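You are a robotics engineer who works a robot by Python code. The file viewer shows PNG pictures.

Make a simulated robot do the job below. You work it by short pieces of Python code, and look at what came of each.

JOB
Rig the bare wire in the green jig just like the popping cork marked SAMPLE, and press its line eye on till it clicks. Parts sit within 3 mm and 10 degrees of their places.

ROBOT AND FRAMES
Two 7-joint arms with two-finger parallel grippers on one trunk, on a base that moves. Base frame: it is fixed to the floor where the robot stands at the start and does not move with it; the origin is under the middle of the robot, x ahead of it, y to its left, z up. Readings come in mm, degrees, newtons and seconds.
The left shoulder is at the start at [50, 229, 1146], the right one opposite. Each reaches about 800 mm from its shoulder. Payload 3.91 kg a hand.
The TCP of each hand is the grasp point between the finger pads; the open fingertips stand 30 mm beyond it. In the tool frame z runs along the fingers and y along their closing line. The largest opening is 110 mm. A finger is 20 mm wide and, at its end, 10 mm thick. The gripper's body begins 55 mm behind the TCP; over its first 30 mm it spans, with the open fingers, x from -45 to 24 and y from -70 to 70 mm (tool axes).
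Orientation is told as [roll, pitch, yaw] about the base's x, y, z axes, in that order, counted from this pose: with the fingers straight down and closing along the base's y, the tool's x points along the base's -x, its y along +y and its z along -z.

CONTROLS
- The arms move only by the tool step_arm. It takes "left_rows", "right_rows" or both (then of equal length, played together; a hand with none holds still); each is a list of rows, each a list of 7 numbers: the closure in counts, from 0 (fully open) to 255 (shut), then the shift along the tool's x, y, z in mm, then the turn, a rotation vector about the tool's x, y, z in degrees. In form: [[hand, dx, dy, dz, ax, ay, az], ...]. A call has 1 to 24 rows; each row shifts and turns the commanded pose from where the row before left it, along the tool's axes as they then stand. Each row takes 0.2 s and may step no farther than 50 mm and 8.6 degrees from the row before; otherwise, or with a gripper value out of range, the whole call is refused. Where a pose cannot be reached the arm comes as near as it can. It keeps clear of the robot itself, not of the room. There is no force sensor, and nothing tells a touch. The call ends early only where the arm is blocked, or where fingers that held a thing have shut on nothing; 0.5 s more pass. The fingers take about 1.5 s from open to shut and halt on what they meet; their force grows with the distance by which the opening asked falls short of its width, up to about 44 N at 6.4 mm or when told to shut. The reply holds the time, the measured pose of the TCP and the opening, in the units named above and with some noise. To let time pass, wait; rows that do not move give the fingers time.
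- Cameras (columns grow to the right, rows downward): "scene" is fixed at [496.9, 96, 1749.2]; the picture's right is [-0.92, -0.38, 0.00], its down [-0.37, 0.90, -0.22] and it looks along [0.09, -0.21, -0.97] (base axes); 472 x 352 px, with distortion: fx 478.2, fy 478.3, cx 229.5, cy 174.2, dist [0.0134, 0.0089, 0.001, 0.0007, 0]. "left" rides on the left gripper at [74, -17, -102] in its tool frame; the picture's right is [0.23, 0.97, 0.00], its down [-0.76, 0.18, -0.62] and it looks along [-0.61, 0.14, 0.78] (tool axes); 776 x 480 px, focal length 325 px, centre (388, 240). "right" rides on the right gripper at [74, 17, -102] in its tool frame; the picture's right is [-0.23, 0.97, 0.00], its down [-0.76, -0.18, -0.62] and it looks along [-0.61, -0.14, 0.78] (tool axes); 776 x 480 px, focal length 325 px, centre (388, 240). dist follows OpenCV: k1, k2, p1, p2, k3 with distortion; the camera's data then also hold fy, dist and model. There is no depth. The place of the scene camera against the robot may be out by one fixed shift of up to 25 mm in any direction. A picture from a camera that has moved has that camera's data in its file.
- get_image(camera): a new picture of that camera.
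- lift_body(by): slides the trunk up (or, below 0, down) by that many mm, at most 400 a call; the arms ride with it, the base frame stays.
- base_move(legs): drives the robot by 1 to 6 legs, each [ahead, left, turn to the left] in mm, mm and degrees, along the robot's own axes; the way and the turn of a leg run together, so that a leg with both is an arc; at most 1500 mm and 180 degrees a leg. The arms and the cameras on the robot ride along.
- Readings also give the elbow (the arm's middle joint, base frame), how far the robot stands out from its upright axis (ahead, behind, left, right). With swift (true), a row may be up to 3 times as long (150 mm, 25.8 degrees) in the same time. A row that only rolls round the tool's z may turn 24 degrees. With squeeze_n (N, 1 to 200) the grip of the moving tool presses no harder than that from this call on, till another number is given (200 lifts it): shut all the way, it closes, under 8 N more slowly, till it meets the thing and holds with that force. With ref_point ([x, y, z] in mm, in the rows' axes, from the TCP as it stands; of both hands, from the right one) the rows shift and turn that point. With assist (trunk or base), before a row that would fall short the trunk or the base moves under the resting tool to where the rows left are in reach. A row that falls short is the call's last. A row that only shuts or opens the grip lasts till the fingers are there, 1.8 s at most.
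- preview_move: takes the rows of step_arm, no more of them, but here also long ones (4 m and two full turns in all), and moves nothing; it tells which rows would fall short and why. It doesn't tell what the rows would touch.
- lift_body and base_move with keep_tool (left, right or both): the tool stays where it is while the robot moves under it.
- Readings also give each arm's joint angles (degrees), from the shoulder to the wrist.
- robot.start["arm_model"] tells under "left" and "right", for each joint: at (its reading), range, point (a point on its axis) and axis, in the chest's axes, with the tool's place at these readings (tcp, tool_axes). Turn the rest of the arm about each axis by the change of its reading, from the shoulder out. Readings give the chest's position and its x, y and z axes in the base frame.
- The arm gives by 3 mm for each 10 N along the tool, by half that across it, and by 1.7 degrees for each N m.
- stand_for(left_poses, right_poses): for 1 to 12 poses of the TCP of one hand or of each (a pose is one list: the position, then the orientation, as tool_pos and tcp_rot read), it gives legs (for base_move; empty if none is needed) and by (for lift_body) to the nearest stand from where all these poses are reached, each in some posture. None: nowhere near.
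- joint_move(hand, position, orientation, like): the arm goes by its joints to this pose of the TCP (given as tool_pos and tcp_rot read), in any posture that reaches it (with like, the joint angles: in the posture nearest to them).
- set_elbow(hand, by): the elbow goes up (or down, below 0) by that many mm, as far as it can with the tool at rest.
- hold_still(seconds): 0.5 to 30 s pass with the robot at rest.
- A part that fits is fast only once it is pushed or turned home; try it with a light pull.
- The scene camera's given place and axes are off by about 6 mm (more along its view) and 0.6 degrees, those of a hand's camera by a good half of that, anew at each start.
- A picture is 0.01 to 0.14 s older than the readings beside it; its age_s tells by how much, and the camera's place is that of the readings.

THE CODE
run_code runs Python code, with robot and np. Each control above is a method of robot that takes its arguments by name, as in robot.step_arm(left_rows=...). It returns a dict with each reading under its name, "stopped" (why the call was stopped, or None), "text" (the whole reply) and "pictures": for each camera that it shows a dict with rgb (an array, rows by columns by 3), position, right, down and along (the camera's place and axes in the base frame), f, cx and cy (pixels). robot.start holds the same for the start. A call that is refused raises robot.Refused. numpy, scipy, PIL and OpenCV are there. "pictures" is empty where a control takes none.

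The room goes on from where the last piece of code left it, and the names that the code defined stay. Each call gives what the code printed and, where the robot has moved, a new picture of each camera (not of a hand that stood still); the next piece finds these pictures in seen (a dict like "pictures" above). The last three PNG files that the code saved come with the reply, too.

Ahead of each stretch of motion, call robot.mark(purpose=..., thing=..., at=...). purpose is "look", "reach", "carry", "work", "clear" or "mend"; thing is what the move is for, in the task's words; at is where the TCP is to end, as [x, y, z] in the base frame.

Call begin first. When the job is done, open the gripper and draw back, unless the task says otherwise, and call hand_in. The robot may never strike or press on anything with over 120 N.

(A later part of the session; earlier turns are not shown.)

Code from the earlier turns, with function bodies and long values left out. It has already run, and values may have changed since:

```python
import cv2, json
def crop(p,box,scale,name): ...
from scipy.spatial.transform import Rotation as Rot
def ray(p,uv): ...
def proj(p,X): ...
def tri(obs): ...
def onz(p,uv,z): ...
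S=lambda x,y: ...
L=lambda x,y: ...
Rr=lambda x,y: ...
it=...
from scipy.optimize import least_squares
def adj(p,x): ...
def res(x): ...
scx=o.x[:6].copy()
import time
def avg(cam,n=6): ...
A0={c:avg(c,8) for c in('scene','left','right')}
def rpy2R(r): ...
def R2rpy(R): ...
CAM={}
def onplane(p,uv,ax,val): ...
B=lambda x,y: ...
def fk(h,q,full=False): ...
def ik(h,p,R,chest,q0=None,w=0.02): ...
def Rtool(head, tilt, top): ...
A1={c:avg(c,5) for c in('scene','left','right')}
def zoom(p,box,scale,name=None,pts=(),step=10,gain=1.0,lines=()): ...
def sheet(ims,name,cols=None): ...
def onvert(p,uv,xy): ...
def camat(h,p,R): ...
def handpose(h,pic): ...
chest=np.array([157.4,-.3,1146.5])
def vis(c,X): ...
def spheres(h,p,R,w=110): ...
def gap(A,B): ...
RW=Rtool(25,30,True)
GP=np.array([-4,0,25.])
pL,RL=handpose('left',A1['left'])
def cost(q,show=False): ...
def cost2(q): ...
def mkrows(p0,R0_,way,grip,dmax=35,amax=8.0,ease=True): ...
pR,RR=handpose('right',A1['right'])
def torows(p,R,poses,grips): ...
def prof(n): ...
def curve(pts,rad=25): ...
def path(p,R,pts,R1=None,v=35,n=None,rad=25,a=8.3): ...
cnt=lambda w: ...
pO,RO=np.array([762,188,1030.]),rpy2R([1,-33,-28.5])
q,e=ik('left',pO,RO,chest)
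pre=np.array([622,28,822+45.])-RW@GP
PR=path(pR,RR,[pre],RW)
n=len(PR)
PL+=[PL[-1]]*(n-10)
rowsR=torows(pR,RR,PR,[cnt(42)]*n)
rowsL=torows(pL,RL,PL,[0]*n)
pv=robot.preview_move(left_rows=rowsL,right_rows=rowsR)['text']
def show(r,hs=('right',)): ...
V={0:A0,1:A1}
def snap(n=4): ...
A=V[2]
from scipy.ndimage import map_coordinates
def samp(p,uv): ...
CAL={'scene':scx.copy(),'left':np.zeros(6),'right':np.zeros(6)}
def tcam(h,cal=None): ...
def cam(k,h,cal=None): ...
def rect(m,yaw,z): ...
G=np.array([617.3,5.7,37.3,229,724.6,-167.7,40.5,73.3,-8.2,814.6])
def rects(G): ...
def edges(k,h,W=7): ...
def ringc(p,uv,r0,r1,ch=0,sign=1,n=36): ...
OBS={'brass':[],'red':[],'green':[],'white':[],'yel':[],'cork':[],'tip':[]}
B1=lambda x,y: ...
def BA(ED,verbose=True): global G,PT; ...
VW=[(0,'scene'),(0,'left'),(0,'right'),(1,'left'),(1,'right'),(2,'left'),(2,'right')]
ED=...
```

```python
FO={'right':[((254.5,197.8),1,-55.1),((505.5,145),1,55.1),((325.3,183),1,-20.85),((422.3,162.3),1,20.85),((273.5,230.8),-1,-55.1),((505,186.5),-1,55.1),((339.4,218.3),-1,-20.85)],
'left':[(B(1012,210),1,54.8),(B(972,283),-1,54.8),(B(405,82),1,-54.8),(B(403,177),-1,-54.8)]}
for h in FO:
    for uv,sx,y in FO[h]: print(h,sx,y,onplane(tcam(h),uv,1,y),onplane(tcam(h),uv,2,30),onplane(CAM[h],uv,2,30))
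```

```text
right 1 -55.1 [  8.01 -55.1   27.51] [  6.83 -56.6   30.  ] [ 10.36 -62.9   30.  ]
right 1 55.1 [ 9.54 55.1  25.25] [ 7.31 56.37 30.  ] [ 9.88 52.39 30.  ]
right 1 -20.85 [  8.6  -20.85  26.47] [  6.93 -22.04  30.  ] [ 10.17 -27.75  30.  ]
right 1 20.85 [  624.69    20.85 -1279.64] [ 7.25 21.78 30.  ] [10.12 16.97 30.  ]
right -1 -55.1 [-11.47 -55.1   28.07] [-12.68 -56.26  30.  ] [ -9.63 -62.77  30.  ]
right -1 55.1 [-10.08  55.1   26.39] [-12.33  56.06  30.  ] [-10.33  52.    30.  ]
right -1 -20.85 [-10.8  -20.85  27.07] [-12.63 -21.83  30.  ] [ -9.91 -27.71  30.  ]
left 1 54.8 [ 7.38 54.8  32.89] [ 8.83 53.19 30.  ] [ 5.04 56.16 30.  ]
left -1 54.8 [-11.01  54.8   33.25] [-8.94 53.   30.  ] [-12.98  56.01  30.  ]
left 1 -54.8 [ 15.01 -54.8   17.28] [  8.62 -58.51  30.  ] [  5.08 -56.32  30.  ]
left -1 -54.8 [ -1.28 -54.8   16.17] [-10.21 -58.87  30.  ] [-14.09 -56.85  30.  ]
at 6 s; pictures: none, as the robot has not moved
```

```python
DV={}
def cam(k,h,cal=None,dv=None):
    cal=cal or CAL;p=V[k][h];dv=DV if dv is None else dv
    if h=='scene': return adj(p,cal[h])
    c=adj(CAM[h],cal[h]);pp,R=p['hp']
    if (k,h) in dv: pp=pp+dv[k,h][:3];R=Rot.from_rotvec(np.radians(dv[k,h][3:])).as_matrix()@R
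    q=dict(p);q['position']=pp+R@c['position']
    for n in('right','down','along'): q[n]=R@c[n]
    return q
def BA(ED,verbose=True,sp_=.4,sa_=.08):
    global G,PT,DV
    names=list(OBS)
    vs=sorted({(k,h) for k,h,*_ in ED if h!='scene'}|{(k,h) for n in OBS for k,h,_ in OBS[n] if h!='scene'});nv=len(vs)
    X0=np.array([tri([(cam(k,h),uv) for k,h,uv in OBS[n]])[0] for n in names])
    def f(x,rep=False):
        cal={'scene':x[:6],'left':x[6:12],'right':x[12:18]};g=x[18:28];xf,zf,df=x[28:31];D=x[31:31+6*nv].reshape(-1,6);X=x[31+6*nv:].reshape(-1,3);Q=rects(g);cc={};dv=dict(zip(vs,D))
        def C(k,h):
            if (k,h) not in cc: cc[k,h]=cam(k,h,cal,dv)
            return cc[k,h]
        r=[x[:3]/15,x[3:6]/.6,x[6:9]/3.5,x[9:12]/.4,x[12:15]/3.5,x[15:18]/.4,(D/([sp_]*3+[sa_]*3)).ravel(),[(xf-10)/.5,(zf-30)/1.0,df/.7]]
        for h in FO:
            c=tcam(h,cal);es=[proj(c,[sx*xf,y+np.sign(y)*df,zf])-uv for uv,sx,y in FO[h]];r+=[e/.6 for e in es]
            if rep: print('fingers',h,np.round(es,1).tolist(),xf,zf,df)
        for k,h,mi,e,P in ED:
            c=C(k,h);a,b=Q[mi][e],Q[mi][(e+1)%4];nrm=np.cross(a-c['position'],b-c['position'])
            l=np.array([nrm@c['right'],nrm@c['down'],nrm@c['along']]);l/=np.linalg.norm(l[:2])
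            if h=='scene': xy=cv2.undistortPoints(P[:,None,:],np.array([[c['f'],0,c['cx']],[0,c['fy'],c['cy']],[0,0,1]]),c['dist'])[:,0]
            else: xy=(P-[c['cx'],c['cy']])/c['f']
            d=(xy@l[:2]+l[2])*c['f'];r.append(d/.2/np.sqrt(max(1,len(P)/4)))
            if rep and abs(d.mean())>.3: print('edge',k,h,mi,e,len(P),round(d.mean(),2),round(d.std(),2))
        for n,Xn in zip(names,X):
            es=[proj(C(k,h),Xn)-uv for k,h,uv in OBS[n]];r+=[e/.35 for e in es]
            if rep: print(n,Xn,[(k,h[0],np.round(e,1).tolist()) for (k,h,_),e in zip(OBS[n],es)])
        return np.concatenate(r)
    o=least_squares(f,np.r_[CAL['scene'],CAL['left'],CAL['right'],G,10,30,0,np.ravel([DV.get(v,np.zeros(6)) for v in vs]),X0.ravel()],loss='soft_l1',x_scale='jac',max_nfev=25)
    x=o.x;CAL.update(scene=x[:6],left=x[6:12],right=x[12:18]);G=x[18:28];PT=dict(zip(names,x[31+6*nv:].reshape(-1,3)));DV=dict(zip(vs,x[31:31+6*nv].reshape(-1,6)))
    if verbose:
        f(x,True);sd=np.sqrt(np.diag(np.linalg.inv(o.jac.T@o.jac)));print(CAL,G,o.cost);print('sd',sd[6:18],sd[27],sd[31+6*nv:].reshape(-1,3)[names.index('tip')])
        for v in vs: print(v,DV[v])
t0=time.time();BA(ED);print(time.time()-t0)
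```

```text
fingers right [[0.1, 0.2], [-0.1, 0.2], [0.2, 0.0], [0.0, 0.4], [-0.5, 0.0], [0.7, -0.6], [-0.2, -0.2]] 9.618429175631315 29.72196623086062 0.7963094218316209
fingers left [[0.1, -0.8], [-0.8, 1.6], [-0.0, -0.6], [1.1, 0.3]] 9.618429175631315 29.72196623086062 0.7963094218316209
brass [617.59  31.95 834.3 ] [(0, 's', [0.3, 0.0]), (0, 'l', [-0.1, 0.2]), (1, 'r', [-0.4, -0.0]), (2, 'r', [-0.2, -0.0])]
red [613.76  84.62 830.87] [(0, 's', [0.3, 0.2]), (0, 'l', [0.0, 0.1]), (1, 'r', [0.2, 0.1]), (2, 'r', [0.1, -0.0])]
green [ 588.49 -113.91  831.77] [(0, 's', [0.0, 0.2]), (0, 'l', [-0.0, 0.1]), (0, 'r', [0.1, 0.1]), (1, 'r', [-0.2, -0.1])]
white [593.66 -39.12 831.46] [(0, 's', [0.3, -0.0]), (0, 'l', [0.2, -0.0]), (0, 'r', [-0.1, 0.4])]
yel [ 722.04 -117.06  892.63] [(0, 's', [0.3, 0.3]), (0, 'l', [0.0, 0.2]), (1, 'r', [-0.2, 0.1])]
cork [ 716.29 -185.03  892.74] [(1, 'r', [-0.0, 0.0]), (0, 's', [-0.0, 0.0])]
tip [ 739.54   -3.46 1005.44] [(0, 's', [-0.2, -0.3]), (1, 'l', [0.1, -0.1]), (2, 'l', [-0.1, 0.0])]
{'scene': array([  5.95,  -7.57, -14.58,  -0.13,  -0.29,   0.32]), 'left': array([ 2.99, -0.16,  0.95, -0.16,  0.2 , -0.04]), 'right': array([-2.74,  4.92,  3.62,  0.18,  0.19, -0.15])} [ 612.16    9.63   37.79  225.65  717.3  -159.71   40.45   72.89   -8.03
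  817.76] 46.18052796165635
sd [0.59 0.38 0.94 0.11 0.15 0.1  0.45 0.28 1.   0.07 0.11 0.08] 1.0887313192558632 [0.61 0.93 1.02]
(0, 'left') [-0.28 -0.06 -0.15  0.1   0.11  0.02]
(0, 'right') [-0.03  0.1  -0.22  0.03  0.07 -0.01]
(1, 'left') [ 0.36  0.02  0.18 -0.05 -0.06 -0.03]
(1, 'right') [ 0.06 -0.04  0.24 -0.03 -0.07  0.04]
(2, 'left') [-0.19 -0.11  0.16 -0.04  0.01 -0.  ]
(2, 'right') [ 0.1   0.1  -0.19  0.01  0.   -0.02]
1.810744047164917
at 6 s; pictures: none, as the robot has not moved
```

```python
def cur(h='right'): return V[max(V)][h]['hp']
def go(pts,R1=None,g=None,v=35,n=None,rad=25,h='right',tail=0,**kw):
    p,R=cur(h);P=path(p,R,pts,R1,v=v,n=n,rad=rad);P+=[P[-1]]*tail
    gs=g if hasattr(g,'__len__') else [g]*len(P)
    rows=torows(p,R,P,gs)
    r=robot.step_arm(**{h+'_rows':rows},**kw);show(r,(h,));print('rows',len(rows),'aim',P[-1][0],R2rpy(P[-1][1]));return r
def mark(pu,th,at): robot.mark(purpose=pu,thing=th,at=[float(x) for x in at])
ZT=818.0
GP=np.array([-5,0,26.])
def grasp_pose(xy,R,clear=1.8,gp=GP):
    p=np.r_[xy[:2],0]-R@gp
    low=min((R@[sx*10,0,30])[2] for sx in(-1,1));p[2]=ZT+clear-low
    return p
pg=grasp_pose(PT['brass'],RW,2.0);print(pg,RW.T@(np.r_[PT['brass'][:2],ZT+8]-pg))
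mark('reach','brass bead',pg)
r=go([pg],RW,cnt(30),v=16)
A=snap();k=max(V)
c_,ax=ringc(A['right'],proj(cam(k,'right'),PT['brass']),3,9.5);print(c_,ax,proj(cam(k,'right'),PT['brass']))
OBS['brass'].append((k,'right',c_))
ED+=edges(k,'right',6);BA(ED)
p,R=cur();print('bead in tool',R.T@(np.r_[PT['brass'][:2],G[9]+8]-p),'low corner',(p+R@[-10,0,30])[2]-G[9])
zoom(A['right'],(310,140,470,260),7,'a.png')
```

```text
[609.73  28.29 850.98] [-4.98  0.   25.97]
stopped None t 7.6 chest [157.6, -0.1, 1146.3]
right [611.0, 29.2, 853.9] [0.0, 30.2, -155.0] 30.5 [92.7, 12.7, -117.1, 104.5, -128.3, 56.1, 84.7]
rows 4 aim [609.73  28.29 850.98] [   0.   30. -155.]
view 3 left [ 763.53  188.17 1030.56] [  1.04 -32.67 -28.43]
view 3 right [609.93  27.79 851.85] [  -0.04   30.19 -155.11]
[377.32 209.38] [14.19 14.43] [377.13 206.88]
fingers right [[0.1, 0.2], [-0.1, 0.2], [0.2, 0.1], [0.1, 0.4], [-0.5, 0.0], [0.7, -0.5], [-0.2, -0.2]] 9.630322770444428 29.980240887348668 0.8215453161107843
fingers left [[0.2, -0.8], [-0.7, 1.6], [0.1, -0.6], [1.2, 0.3]] 9.630322770444428 29.980240887348668 0.8215453161107843
brass [617.34  31.88 834.55] [(0, 's', [0.4, 0.0]), (0, 'l', [-0.1, 0.1]), (1, 'r', [-0.4, -0.1]), (2, 'r', [-0.3, 0.2]), (3, 'r', [0.0, -0.2])]
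red [613.63  84.52 830.96] [(0, 's', [0.3, 0.2]), (0, 'l', [0.0, 0.1]), (1, 'r', [0.2, 0.0]), (2, 'r', [0.1, -0.0])]
green [ 588.34 -113.92  831.86] [(0, 's', [0.0, 0.2]), (0, 'l', [-0.0, 0.1]), (0, 'r', [0.1, 0.1]), (1, 'r', [-0.2, -0.1])]
white [593.53 -39.16 831.53] [(0, 's', [0.3, -0.0]), (0, 'l', [0.2, -0.0]), (0, 'r', [-0.1, 0.4])]
yel [ 721.81 -117.09  892.71] [(0, 's', [0.3, 0.3]), (0, 'l', [0.0, 0.2]), (1, 'r', [-0.2, 0.1])]
cork [ 716.06 -185.03  892.8 ] [(1, 'r', [-0.0, 0.0]), (0, 's', [-0.0, 0.0])]
tip [ 739.47   -3.6  1005.31] [(0, 's', [-0.3, -0.3]), (1, 'l', [0.1, -0.0]), (2, 'l', [-0.1, 0.0])]
{'scene': array([  6.09,  -7.67, -14.87,  -0.12,  -0.28,   0.3 ]), 'left': array([ 3.05, -0.12,  1.11, -0.14,  0.2 , -0.03]), 'right': array([-2.62,  4.91,  3.85,  0.18,  0.16, -0.16])} [ 612.      9.56   37.77  225.53  717.05 -159.7    40.43   72.85   -8.05
  817.91] 50.49355968083388
sd [0.59 0.39 0.92 0.11 0.15 0.1  0.44 0.27 0.97 0.07 0.1  0.08] 1.0253069818194973 [0.62 0.94 1.02]
(0, 'left') [-0.25 -0.12 -0.14  0.11  0.1   0.02]
(0, 'right') [-0.02  0.1  -0.23  0.03  0.08 -0.02]
(1, 'left') [ 0.37  0.01  0.16 -0.05 -0.05 -0.03]
(1, 'right') [ 0.01 -0.06  0.27 -0.02 -0.05  0.02]
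(2, 'left') [-0.23 -0.14  0.17 -0.04  0.   -0.  ]
(2, 'right') [-0.17  0.   -0.03  0.01  0.   -0.05]
(3, 'right') [ 0.5   0.25 -0.17  0.    0.01  0.07]
bead in tool [-5.74 -0.57 26.66] low corner 2.975504258343676
at 8 s; pictures: scene, right, a.png
```

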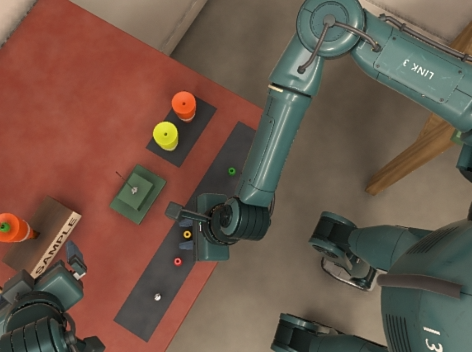

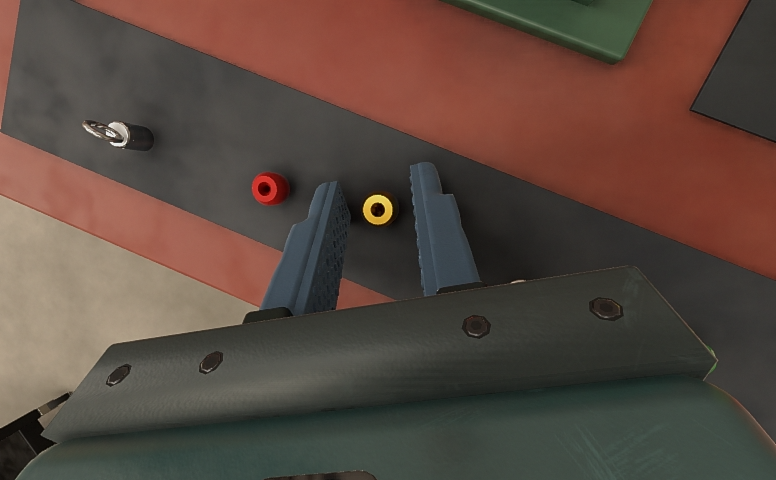

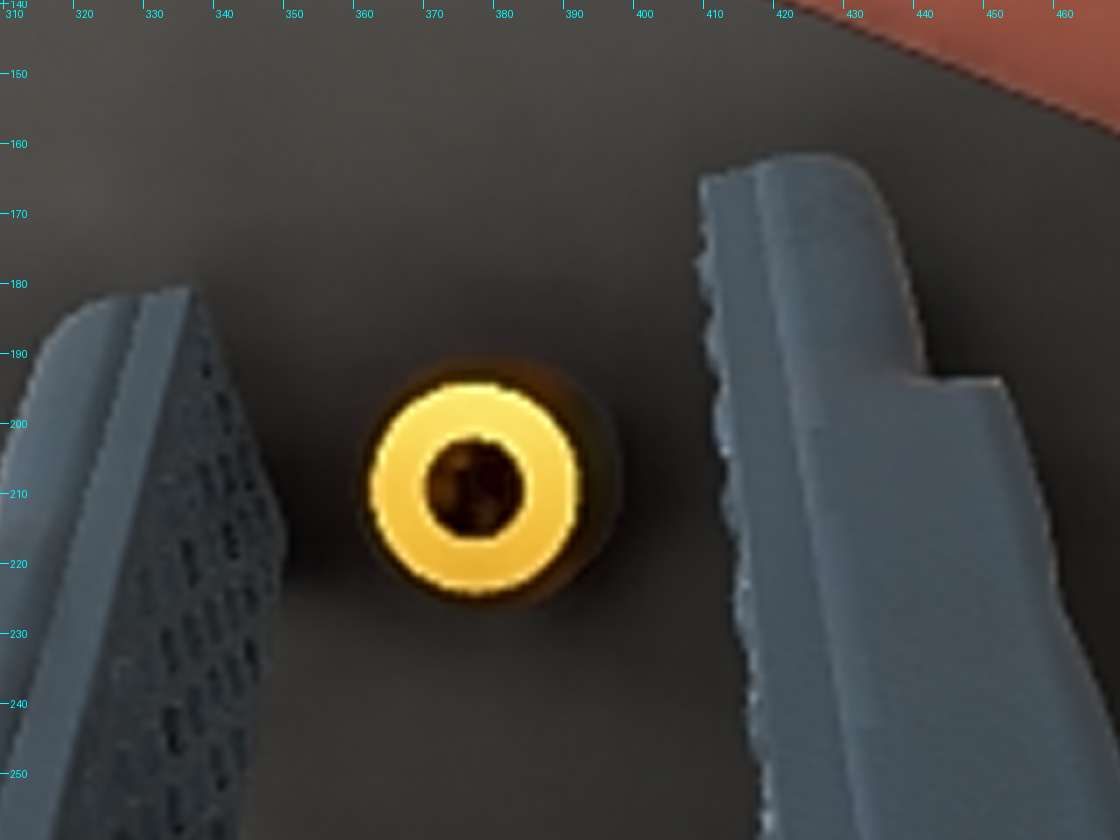

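```python
g=int(cnt(30)+.5)
r=robot.step_arm(right_rows=[[g,-.6,-.4,.8,0,0,0],[255,0,0,0,0,0,0]],squeeze_n=18);show(r)
A=snap();k=max(V)
c_,ax=ringc(A['right'],(377,209),3,10);print(c_,ax,ringc(A['right'],c_,11,17))
zoom(A['right'],(310,140,470,260),7,'a.png',gain=1.4)
```

```text
stopped None t 9.0 chest [157.9, 0.1, 1146.2]
right [611.3, 30.8, 852.2] [0.0, 30.2, -155.0] 14.4 [92.7, 12.6, -117.0, 104.5, -128.2, 56.2, 84.6]
view 4 left [ 763.72  188.37 1030.23] [  1.02 -32.66 -28.41]
view 4 right [610.59  28.58 852.79] [   0.18   30.2  -154.86]
[378.07 208.47] [14.19 14.57] (array([377.1 , 206.76]), array([28.05, 30.72]))
at 9 s; pictures: scene, right, a.png
```

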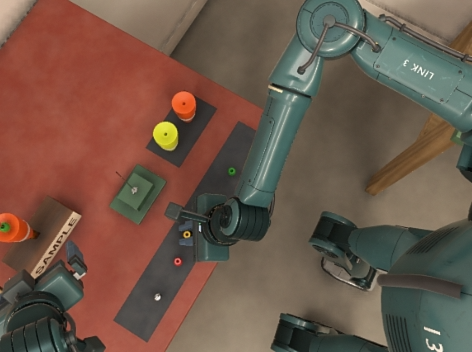

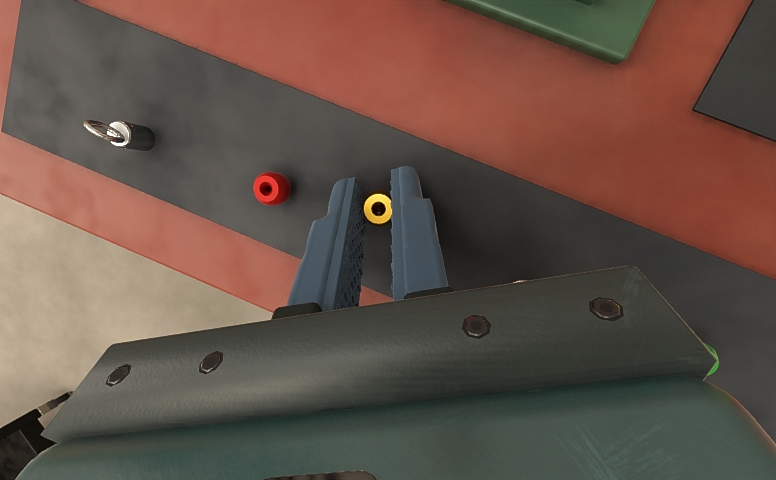

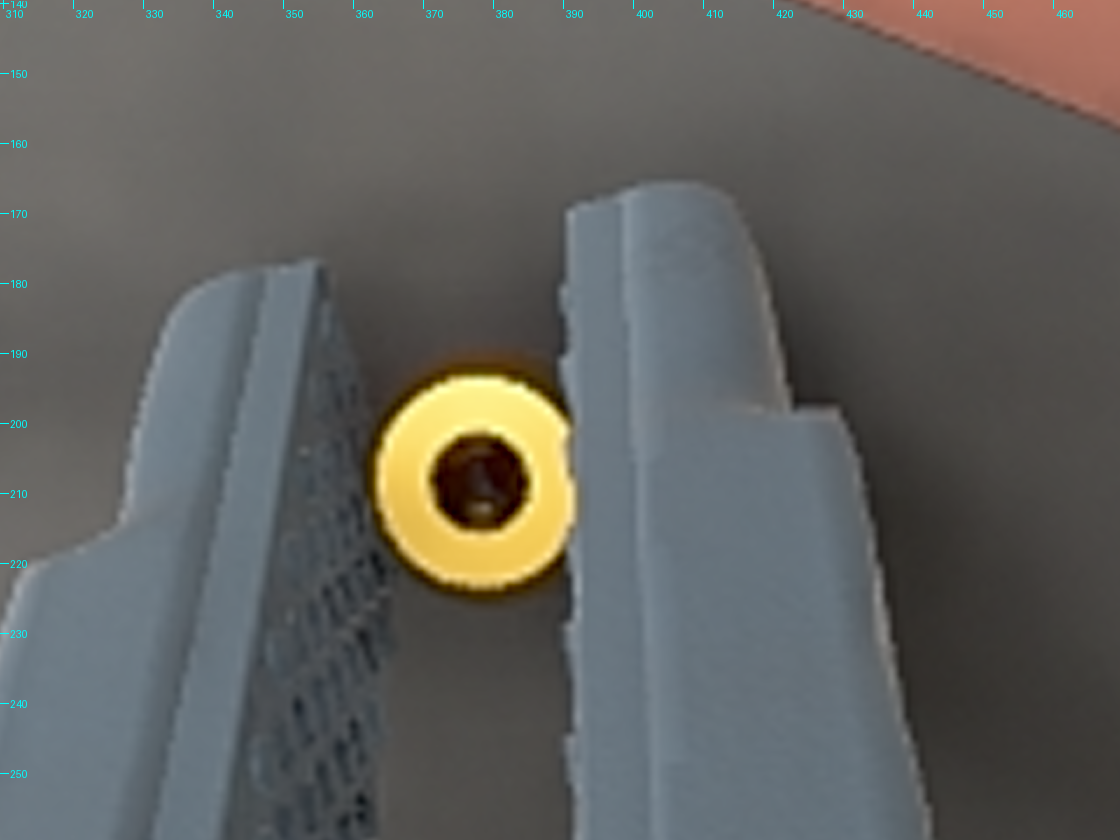

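```python
for kk in(3,4):
    c_,ax=ringc(V[kk]['right'],proj(cam(kk,'right'),PT['red'])+[0,1],2.5,9);print(c_,ax);OBS['red'].append((kk,'right',c_))
ED+=edges(4,'right',6)
BA(ED,True,.7,.12)
def tp(k=None,h='right'):
    k=max(V) if k is None else k;p,R=V[k][h]['hp'];d=DV.get((k,h),np.zeros(6))
    return p+d[:3],Rot.from_rotvec(np.radians(d[3:])).as_matrix()@R
for kk in(2,3,4): print(kk,tp(kk)[0],R2rpy(tp(kk)[1]))
p,R=tp(4);top=onz(cam(4,'right'),(378.07,208.47),PT['brass'][2]);bot=np.r_[top[:2],G[9]]
HB=R.T@(bot-p);HT=R.T@(top-p);print('held',HB,HT)
CP=[p.copy(),RW.copy()]   # dead-reckoned commanded pose
def go(pts,R1=None,g=255,v=35,n=None,rad=25,tail=0,**kw):
    P=path(CP[0],CP[1],pts,R1,v=v,n=n,rad=rad);P+=[P[-1]]*tail
    return play(P,g if hasattr(g,'__len__') else [g]*len(P),**kw)
LOG=[]
def play(P,gs,**kw):
    rows=torows(CP[0],CP[1],P,gs)
    r=robot.step_arm(right_rows=rows,**kw);show(r);CP[:]=[P[-1][0].copy(),P[-1][1].copy()]
    f_=fk('right',r['right_joint angles']);print('rows',len(rows),'aim',CP[0],R2rpy(CP[1]),'fk',f_[0]+r['chest position']);LOG.append((CP[0].copy(),r['right_tool_pos'],f_[0]+r['chest position']))
    if r['stopped']: print(r['text'])
    return r
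fw=np.array([np.cos(np.radians(25)),np.sin(np.radians(25)),0]);up=np.array([0,0,1.]);lf=np.cross(up,fw)
T=PT['tip']+6*up-16*fw-RW@HB
mark('carry','brass bead',T)
r=go([CP[0]+40*up,T-25*fw+3*up,T],v=38,rad=30)
A=snap();k=max(V)
cr,cl=cam(k,'right'),cam(k,'left');p,R=tp()
sheet([zoom(A['right'],(340,150,420,240),8,pts=[proj(cr,PT['tip']),(378.07,208.47)],gain=1.3),zoom(A['left'],(0,140,80,230),8,pts=[proj(cl,PT['tip']),proj(cl,p+R@HB)],gain=1.3)],'a.png')
```

```text
[263.44 188.47] [11.75 14.31]
[265.18 188.43] [11.81 14.4 ]
fingers right [[0.0, 0.2], [-0.1, 0.2], [0.2, 0.1], [0.1, 0.4], [-0.5, 0.0], [0.7, -0.6], [-0.2, -0.2]] 9.622840849155866 29.888951076309876 0.7998660190249816
fingers left [[0.1, -0.8], [-0.8, 1.5], [0.0, -0.6], [1.2, 0.3]] 9.622840849155866 29.888951076309876 0.7998660190249816
brass [617.49  31.78 834.74] [(0, 's', [0.4, -0.0]), (0, 'l', [-0.1, 0.1]), (1, 'r', [-0.5, -0.1]), (2, 'r', [-0.1, 0.1]), (3, 'r', [-0.1, -0.1])]
red [613.63  84.5  831.59] [(0, 's', [0.3, 0.2]), (0, 'l', [-0.0, 0.1]), (1, 'r', [0.4, 0.1]), (2, 'r', [-0.1, 0.2]), (3, 'r', [0.2, -0.1]), (4, 'r', [0.1, -0.1])]
green [ 588.42 -113.9   832.14] [(0, 's', [0.0, 0.2]), (0, 'l', [-0.0, 0.1]), (0, 'r', [0.1, 0.1]), (1, 'r', [-0.2, -0.1])]
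white [593.61 -39.18 831.84] [(0, 's', [0.3, -0.0]), (0, 'l', [0.2, -0.0]), (0, 'r', [-0.1, 0.3])]
yel [ 721.79 -117.09  893.08] [(0, 's', [0.3, 0.3]), (0, 'l', [0.0, 0.2]), (1, 'r', [-0.2, 0.1])]
cork [ 716.04 -185.01  893.17] [(1, 'r', [-0.0, 0.0]), (0, 's', [-0.0, 0.0])]
tip [ 739.21   -3.37 1005.86] [(0, 's', [-0.3, -0.2]), (1, 'l', [0.1, -0.1]), (2, 'l', [-0.0, 0.0])]
{'scene': array([  5.34,  -7.26, -15.03,  -0.15,  -0.33,   0.29]), 'left': array([ 3.13, -0.07,  1.11, -0.14,  0.16, -0.02]), 'right': array([-2.63,  4.87,  3.84,  0.16,  0.15, -0.15])} [ 612.11    9.54   37.77  225.46  717.11 -159.71   40.44   72.82   -8.06
  818.24] 50.84111648833432
sd [0.61 0.44 1.04 0.14 0.16 0.12 0.48 0.31 1.09 0.09 0.12 0.1 ] 1.234477968965209 [0.78 1.07 1.29]
(0, 'left') [-0.34 -0.38  0.01  0.14  0.1   0.03]
(0, 'right') [ 0.03  0.13 -0.36  0.03  0.06 -0.03]
(1, 'left') [ 0.35 -0.02  0.23 -0.07 -0.05 -0.05]
(1, 'right') [-0.04 -0.    0.39 -0.04 -0.05  0.02]
(2, 'left') [-0.38 -0.24  0.43 -0.07  0.02  0.  ]
(2, 'right') [-0.02 -0.04  0.3   0.05 -0.01 -0.04]
(3, 'right') [ 0.71  0.19 -0.26 -0.08 -0.01  0.07]
(4, 'right') [-0.16  0.36 -1.53  0.02  0.02 -0.02]
2 [614.61  22.12 890.85] [  -0.01   30.16 -154.98]
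3 [610.64  27.98 851.58] [   0.05   30.16 -154.99]
4 [610.43  28.94 851.27] [   0.15   30.19 -154.89]
held [-9.62 -0.15 32.62] [-1.32 -0.12 18.35]
stopped stopped in row 6 (right hand): the held thing left the tool; the commanded pose is now the measured one t 10.5 chest [158.9, -0.1, 1146.9]
right [676.4, -14.1, 1020.2] [0.0, 30.0, -154.8] 0.0 [110.2, 22.6, -107.6, 100.1, -98.4, 59.1, 57.3]
rows 8 aim [ 717.54  -13.64 1044.91] [   0.   30. -155.] fk [ 677.75  -14.18 1020.66]
t: 10.5
left_tool_pos: [762.8, 187.3, 1030.9]
left_tcp_rot: [1.0, -32.8, -28.2]
left_width: 109.6
left_joint angles: [97.4, 44.0, -92.8, 88.4, -95.6, 61.4, -161.1]
left_elbow: [442.4, 428.5, 1174.6]
right_tool_pos: [676.4, -14.1, 1020.2]
right_tcp_rot: [0.0, 30.0, -154.8]
right_width: 0.0
right_joint angles: [110.2, 22.6, -107.6, 100.1, -98.4, 59.1, 57.3]
right_elbow: [484.1, -331.7, 1244.0]
right joints allow a turn about the tool's z of: [120.0, -230.0]
trunk travel left (down, up): [-367.0, 136.0]
robot x, y, heading: [161.1, -1.4, -0.2]
stands out: [657.0, 295.0, 494.0, 393.0]
chest position: [158.9, -0.1, 1146.9]
chest axes: [[1.0, 0.0, 0.0001], [0.0, 1.0, 0.0001], [-0.0001, -0.0001, 1.0]]
stopped in row 6 (right hand): the held thing left the tool; the commanded pose is now the measured one
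view 5 left [ 763.62  188.37 1030.35] [  1.02 -32.67 -28.42]
view 5 right [ 676.73  -16.17 1018.61] [  -0.11   30.   -154.8 ]
at 11 s; pictures: scene, right, a.png
```

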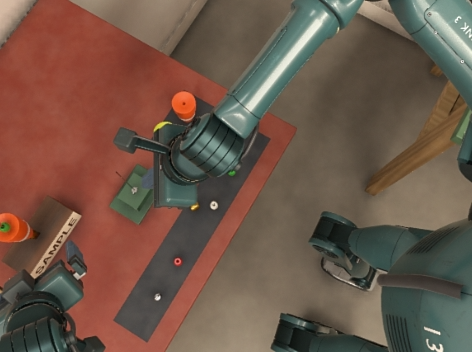

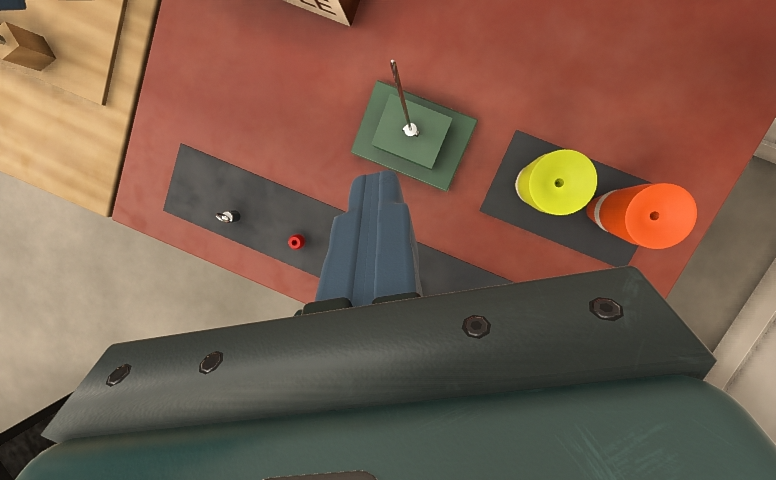

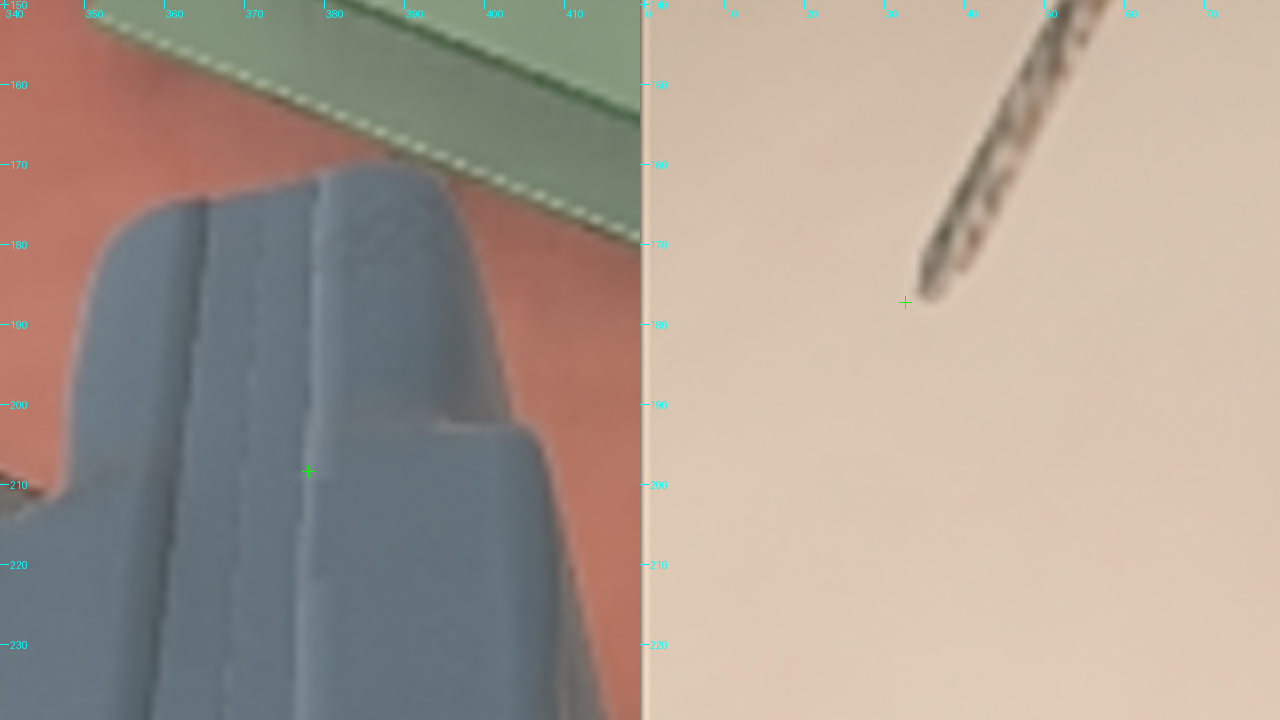

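```python
S5=avg('scene',4)
sheet([zoom(V[5]['scene'],(170,185,230,245),10),zoom(S5,(170,185,230,245),10),zoom(V[0]['scene'],(170,185,230,245),10),zoom(V[4]['scene'],(160,205,220,265),10)],'a.png',2)
print(onz(cam(5,'scene'),(195,207),826))
sheet([zoom(V[5]['right'],(370,45,430,145),9),zoom(V[4]['right'],(345,165,405,265),9,gain=2)],'b.png')
```

```text
[625.1 -21.6 826. ]
at 11 s; pictures: a.png, b.png
```

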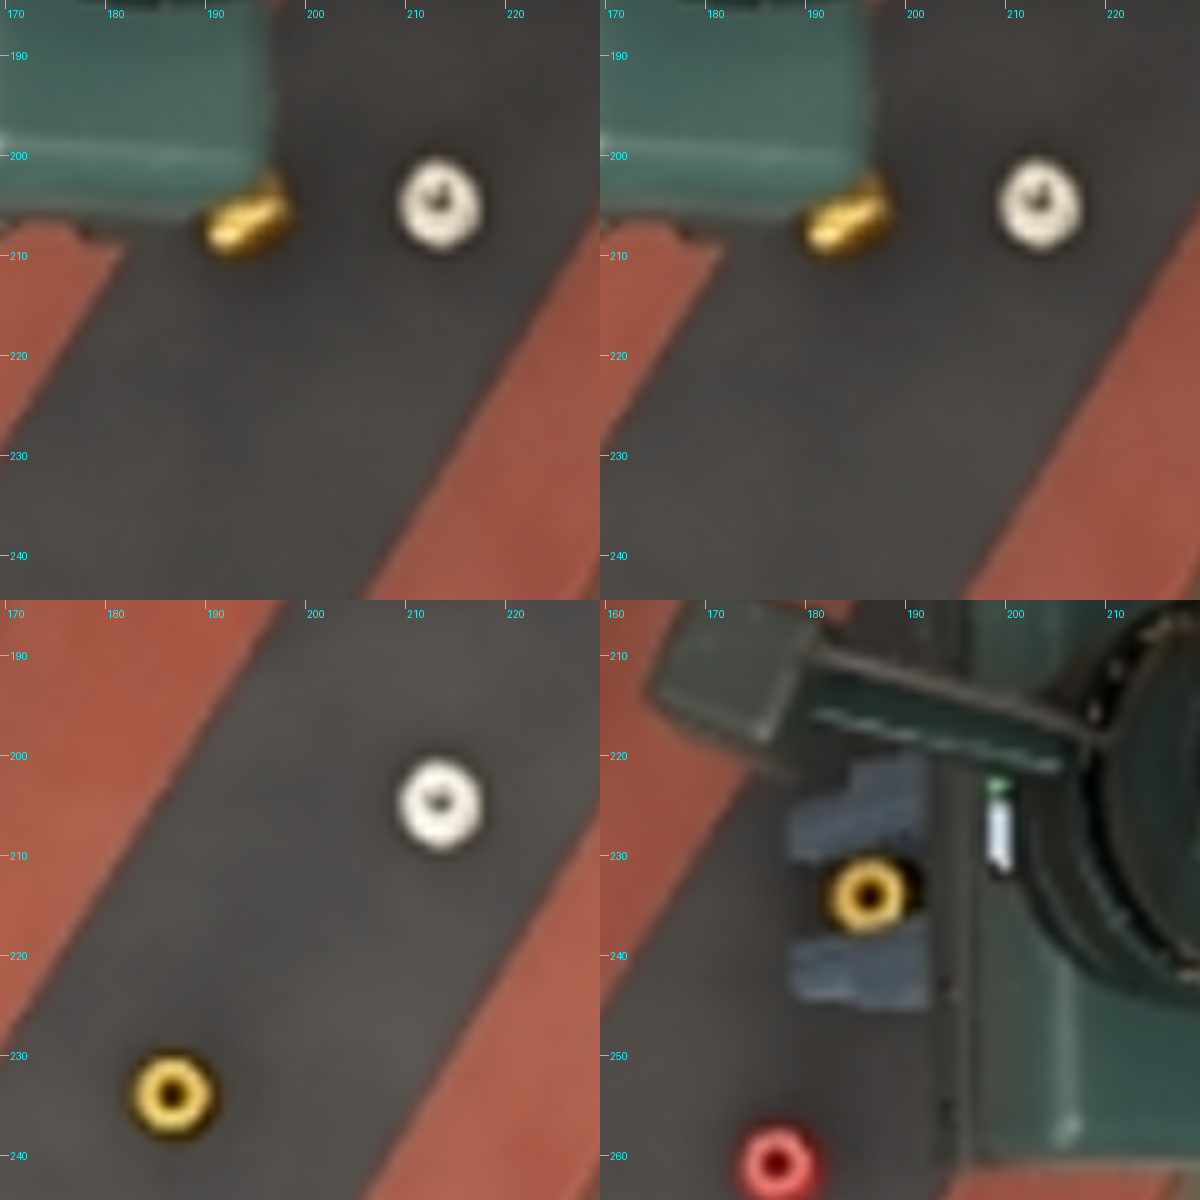

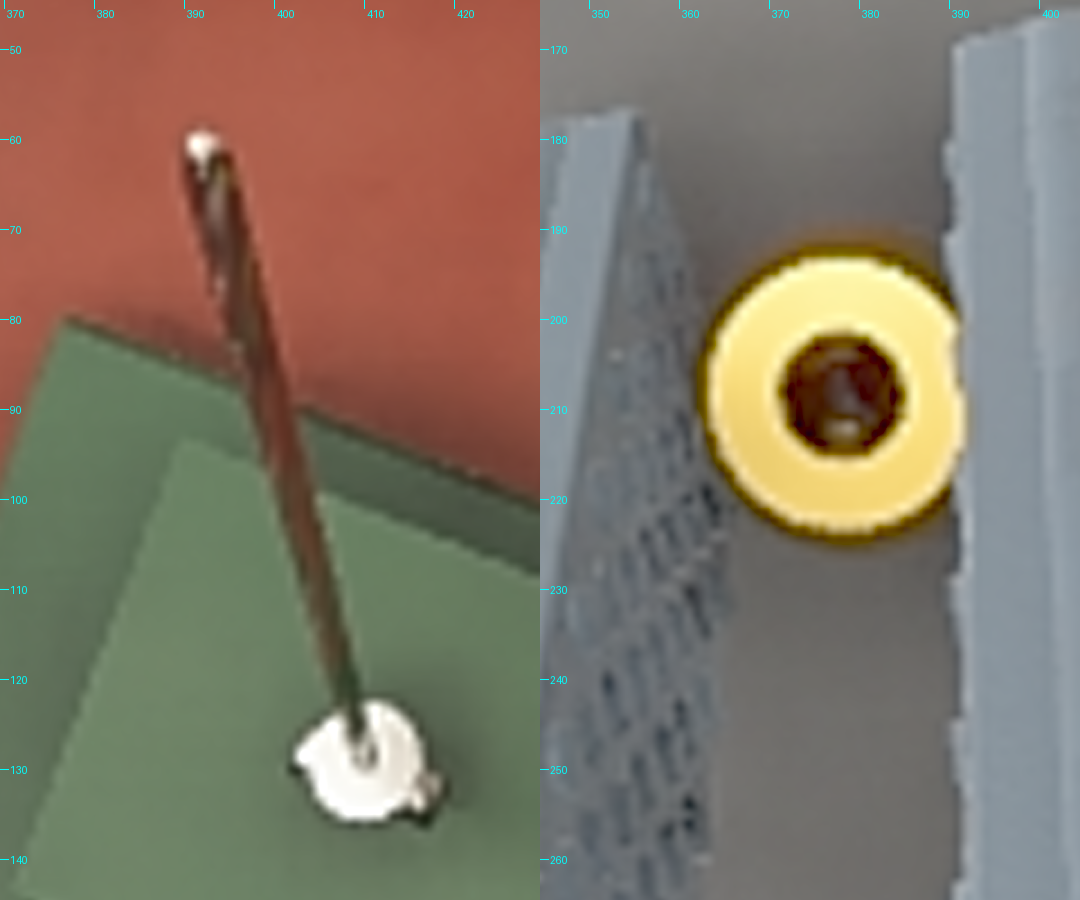

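```python
k=5;Rv=V[5]['right']
OBS['tip'].append((5,'right',np.array([391.9,60.6])))
for nm,r0,r1 in(('cork',2,7),('yel',2,7),('red',1,4.5)):
    pr=proj(cam(5,'right'),PT[nm]);c_,ax=ringc(Rv,{'cork':(655,215.5),'yel':(559,183),'red':(295,242.5)}[nm],r0,r1);print(nm,pr,c_,ax);OBS[nm].append((5,'right',c_))
OBS['foot']=[(5,'right',np.array([409.9,128.7])),(1,'left',np.array([168.4,86.4])),(1,'right',np.array([533.3,241.8]))]
ED+=edges(5,'right',6)
BA(ED,True,.7,.12)
p,R=tp(5);print(p,R2rpy(R));CP[:]=[p,R]
bb=onz(cam(5,'scene'),(194,206.7),831);print(bb)
RV=Rtool(48,0,True);T=np.r_[bb[:2],G[9]+30+40]
P=path(CP[0],CP[1],[T],RV,v=35);print(len(P),robot.preview_move(right_rows=torows(CP[0],CP[1],P,[170]*len(P)))['text'])
```

```text
cork [649.72 215.94] [654.03 215.38] [8.57 9.71]
yel [554.8  183.97] [558.84 182.34] [8.58 9.52]
red [293.29 241.88] [293.92 242.27] [5.21 5.62]
fingers right [[-0.0, 0.2], [0.0, 0.1], [0.3, 0.0], [0.0, 0.4], [-0.5, 0.1], [0.8, -0.6], [-0.1, -0.3]] 9.596746646687986 29.812840078607927 0.7120148487759785
fingers left [[0.1, -0.8], [-0.8, 1.5], [0.0, -0.6], [1.2, 0.3]] 9.596746646687986 29.812840078607927 0.7120148487759785
brass [617.57  31.74 834.76] [(0, 's', [0.3, 0.1]), (0, 'l', [-0.1, 0.2]), (1, 'r', [-0.3, -0.0]), (2, 'r', [-0.1, 0.1]), (3, 'r', [-0.1, -0.1])]
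red [613.71  84.45 831.54] [(0, 's', [0.3, 0.3]), (0, 'l', [0.0, 0.1]), (1, 'r', [0.5, 0.1]), (2, 'r', [-0.1, 0.2]), (3, 'r', [0.1, -0.1]), (4, 'r', [0.1, -0.1]), (5, 'r', [0.1, 0.1])]
green [ 588.54 -114.11  832.08] [(0, 's', [0.0, 0.2]), (0, 'l', [-0.0, 0.1]), (0, 'r', [0.1, 0.1]), (1, 'r', [-0.2, -0.1])]
white [593.73 -39.37 831.73] [(0, 's', [0.3, -0.0]), (0, 'l', [0.2, -0.0]), (0, 'r', [-0.1, 0.4])]
yel [ 722.51 -117.73  892.45] [(0, 's', [0.2, 0.0]), (0, 'l', [0.0, 0.2]), (1, 'r', [-0.6, 0.1]), (5, 'r', [-0.1, 0.0])]
cork [ 715.88 -185.15  893.54] [(1, 'r', [-0.0, 0.1]), (0, 's', [0.1, 0.0]), (5, 'r', [-0.0, -0.0])]
tip [ 739.55   -3.69 1005.49] [(0, 's', [-0.2, -0.2]), (1, 'l', [0.1, -0.1]), (2, 'l', [-0.0, 0.0]), (5, 'r', [-0.0, -0.0])]
foot [739.43  -3.75 860.16] [(5, 'r', [0.3, 0.4]), (1, 'l', [0.2, 0.2]), (1, 'r', [0.3, 0.1])]
{'scene': array([  6.55,  -8.38, -14.56,  -0.09,  -0.26,   0.31]), 'left': array([ 2.89, -0.05,  1.17, -0.14,  0.21, -0.02]), 'right': array([-2.81,  4.62,  3.99,  0.09,  0.16, -0.18])} [ 612.19    9.4    37.79  225.53  717.22 -159.87   40.3    72.82   -8.04
  818.13] 68.30664427534165
sd [0.51 0.43 1.03 0.13 0.13 0.12 0.42 0.29 1.08 0.09 0.1  0.09] 1.2166244569586682 [0.57 0.57 1.07]
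(0, 'left') [-0.22 -0.39  0.18  0.12  0.11  0.04]
(0, 'right') [-0.07 -0.1  -0.23 -0.03  0.04 -0.03]
(1, 'left') [ 0.5  -0.07  0.26 -0.08 -0.05 -0.06]
(1, 'right') [ 0.02 -0.2   0.62 -0.1  -0.05  0.02]
(2, 'left') [-0.36 -0.21  0.27 -0.06  0.01  0.01]
(2, 'right') [ 0.1  -0.1   0.56  0.04 -0.01 -0.02]
(3, 'right') [ 0.87  0.11 -0.07 -0.09 -0.01  0.09]
(4, 'right') [-0.01  0.28 -1.33  0.02  0.02  0.  ]
(5, 'right') [-0.65  1.56 -1.49 -0.06 -0.04 -0.17]
[ 676.08  -14.61 1017.12] [  -0.03   30.01 -154.94]
[626.5  -20.98 831.  ]
6 every row is in reach
at 11 s; pictures: scene
```

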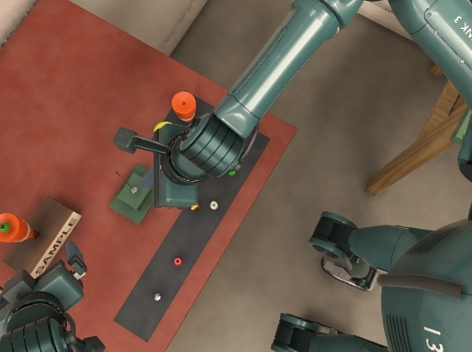

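```python
WIRE=np.array([(739.5,-3.7,z,1.5) for z in np.linspace(860,1005.5,30)])
CORKS=np.array([(x,y,z,20) for x,y in((722.5,-117.7),(715.9,-185.1)) for z in(850,870,888)],float)
LEFTS=spheres('left',*V[5]['left']['hp'])
def clear(P,w=40): 
    return [np.round([gap(spheres('right',p,R,w),O) for p,R in P]).tolist() for O in(WIRE,CORKS,LEFTS)]
cl_=clear(P);print(cl_)
if min(map(min,cl_))>12:
    mark('mend','fallen brass bead',T)
    r=go([T],RV,cnt(36),v=30)
    A=snap();k=max(V);cr=cam(k,'right');u=proj(cr,np.r_[bb[:2],826.4])
    sheet([zoom(A['right'],(u[0]-30,u[1]-30,u[0]+30,u[1]+30),10,pts=[u],gain=1.5),zoom(A['scene'],(170,185,230,245),10,gain=1.3)],'a.png')
```

```text
[[43.0, 53.0, 48.0, 24.0, 16.0, 19.0], [98.0, 82.0, 72.0, 70.0, 75.0, 68.0], [115.0, 100.0, 91.0, 78.0, 68.0, 64.0]]
stopped None t 12.2 chest [159.0, -0.0, 1146.9]
right [626.4, -21.9, 889.4] [-0.1, 0.2, -132.0] 36.0 [96.6, 13.4, -111.0, 86.4, -81.8, 71.0, 22.4]
rows 6 aim [626.5  -20.98 888.13] [   0.   -0. -132.] fk [627.19 -20.29 890.63]
view 6 left [ 763.72  188.16 1030.34] [  1.03 -32.66 -28.43]
view 6 right [627.92 -22.13 888.94] [  -0.09    0.15 -131.97]
at 12 s; pictures: scene, right, a.png
```

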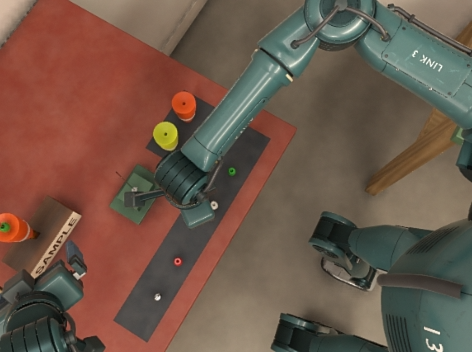

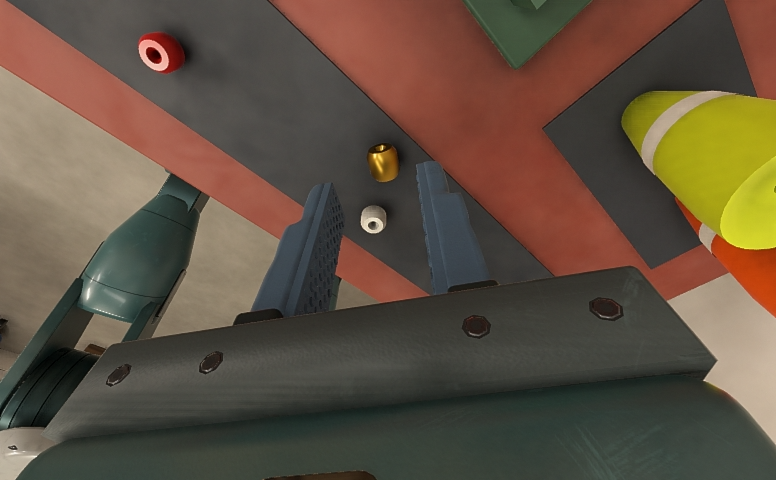

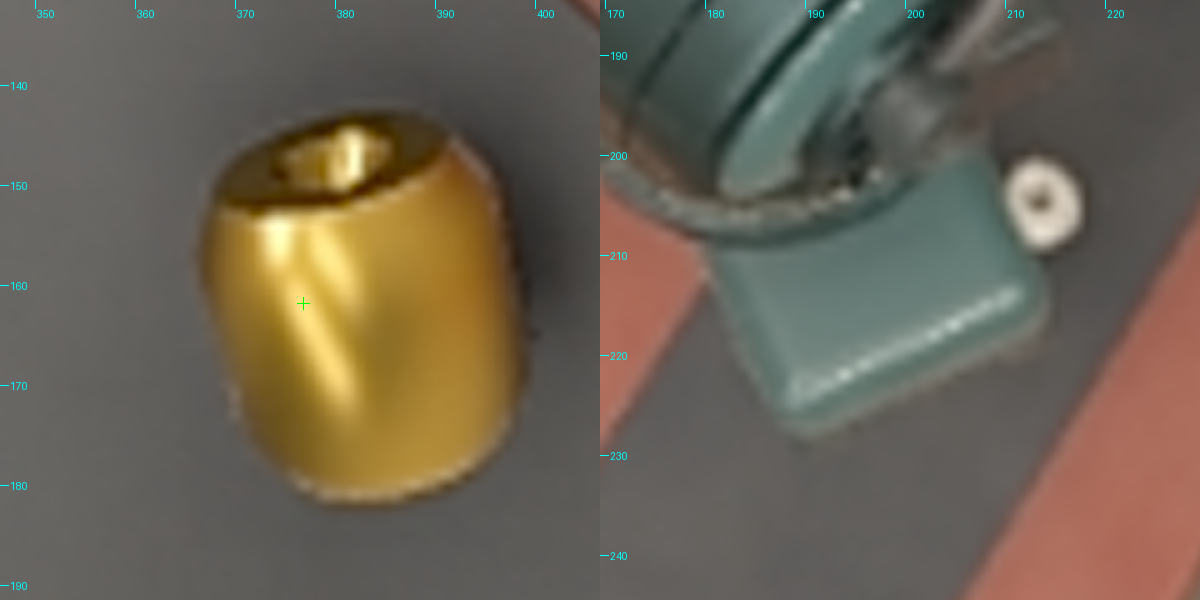

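```python
k=6;A=V[6]
for nm,uv,r0,r1 in(('red',(153.5,54),4,12),):
    c_,ax=ringc(A['right'],uv,r0,r1);print(nm,c_,ax);OBS[nm].append((k,'right',c_))
ED+=edges(k,'right',6);BA(ED,False,.7,.12);print(G,DV[6,'right'],tp()[0],R2rpy(tp()[1]),PT)
def axisv(az,el): a,e=np.radians([az,el]);return np.array([np.cos(a)*np.cos(e),np.sin(a)*np.cos(e),np.sin(e)])
def circ(c,a,r,n=48):
    u=np.cross(a,[.3,.9,.1] if abs(a[2])>.7 else [0,0,1.]);u/=np.linalg.norm(u);v=np.cross(a,u);t=np.linspace(0,2*np.pi,n+1)[:,None]
    return c+r*(u*np.cos(t)+v*np.sin(t))
from scipy.spatial import ConvexHull
def hull(c,X,a,prf):
    P=np.vstack([proj(c,circ(X+a*z,a,r)) for z,r in prf]);H=ConvexHull(P);return H,P[np.r_[H.vertices,H.vertices[0]]]
def hd(c,X,a,prf,pts):
    H,_=hull(c,X,a,prf);return (np.array(pts)@H.equations[:,:2].T+H.equations[:,2]).max(1)
barrel=lambda h,R_,r_:[(z*h/2,R_-(R_-r_)*z*z) for z in np.linspace(-1,1,9)]
def Z(box,sc_,off=(0,0)): return lambda P:(np.array(P,float)-off)/sc_+np.array(box[:2])-.5
z_=Z((347,132),10)
sil=z_([(198,255),(207,320),(226,385),(255,450),(300,492),(360,504),(430,496),(490,464),(520,400),(526,320),(518,240),(495,172),(400,110),(330,116),(260,142),(215,188)])
face=z_([(400,110),(330,116),(260,142),(215,188),(260,209),(330,205),(400,183),(447,142)])
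cr=cam(6,'right')
def f(x):
    X=np.array([x[0],x[1],G[9]+x[4]]);a=axisv(x[2],x[6]);pf=barrel(*x[3:6])
    return np.r_[hd(cr,X,a,pf,sil),hd(cr,X,a,pf[-1:],face),x[6]*.05]
o=least_squares(f,[628,-22,48,16.5,8.2,6.5,0],diff_step=1e-5);print(o.x,np.abs(o.fun).max());BR=o.x.copy()
```

```text
red [153.25  55.04] [12.21 19.86]
[ 612.37    9.48   37.82  225.56  717.32 -159.81   40.33   72.89   -8.06
  817.83] [-0.59 -0.01 -0.23  0.09 -0.25  0.07] [627.33 -22.14 888.71] [   0.03    0.38 -131.9 ] {'brass': array([617.77,  31.76, 834.35]), 'red': array([613.9 ,  84.35, 831.3 ]), 'green': array([ 588.67, -114.04,  831.77]), 'white': array([593.88, -39.3 , 831.4 ]), 'yel': array([ 722.59, -117.64,  892.21]), 'cork': array([ 715.95, -185.07,  893.21]), 'tip': array([ 739.64,   -3.66, 1005.18]), 'foot': array([739.6 ,  -3.68, 859.86])}
[628.06 -23.68  46.69  16.57   8.57   6.26  -1.5 ] 0.9032801121602461
at 12 s; pictures: none, as the robot has not moved
```

```python
p,R=tp();Rn=Rtool(47,0,True)
want=np.array([BR[0],BR[1],G[9]+31.0]);T=CP[0]+want-p
mark('mend','fallen brass bead',want)
P=path(CP[0],CP[1],[T],Rn,v=14);P+=[P[-1]]*2
r=play(P,[cnt(30)]*(len(P)-1)+[255],squeeze_n=10)
A=snap();k=max(V)
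ED+=edges(k,'right',6);BA(ED,False,.7,.12);print(G[9],tp()[0],R2rpy(tp()[1]))
zoom(A['right'],(335,160,425,240),10,'a.png',gain=1.5)
```

```text
stopped None t 14.7 chest [158.6, 0.1, 1146.9]
right [628.4, -22.0, 851.8] [-0.2, 0.0, -133.0] 14.4 [93.7, 12.1, -114.4, 84.3, -83.5, 66.9, 23.1]
rows 7 aim [627.23 -22.52 848.24] [   0.    0. -133.] fk [628.04 -22.16 853.09]
view 7 left [ 763.71  188.26 1030.22] [  1.02 -32.66 -28.42]
view 7 right [627.46 -24.26 851.56] [  -0.31   -0.05 -132.96]
818.3709819079073 [627.73 -24.2  850.02] [  -0.2    -0.03 -132.97]
at 15 s; pictures: scene, right, a.png
```

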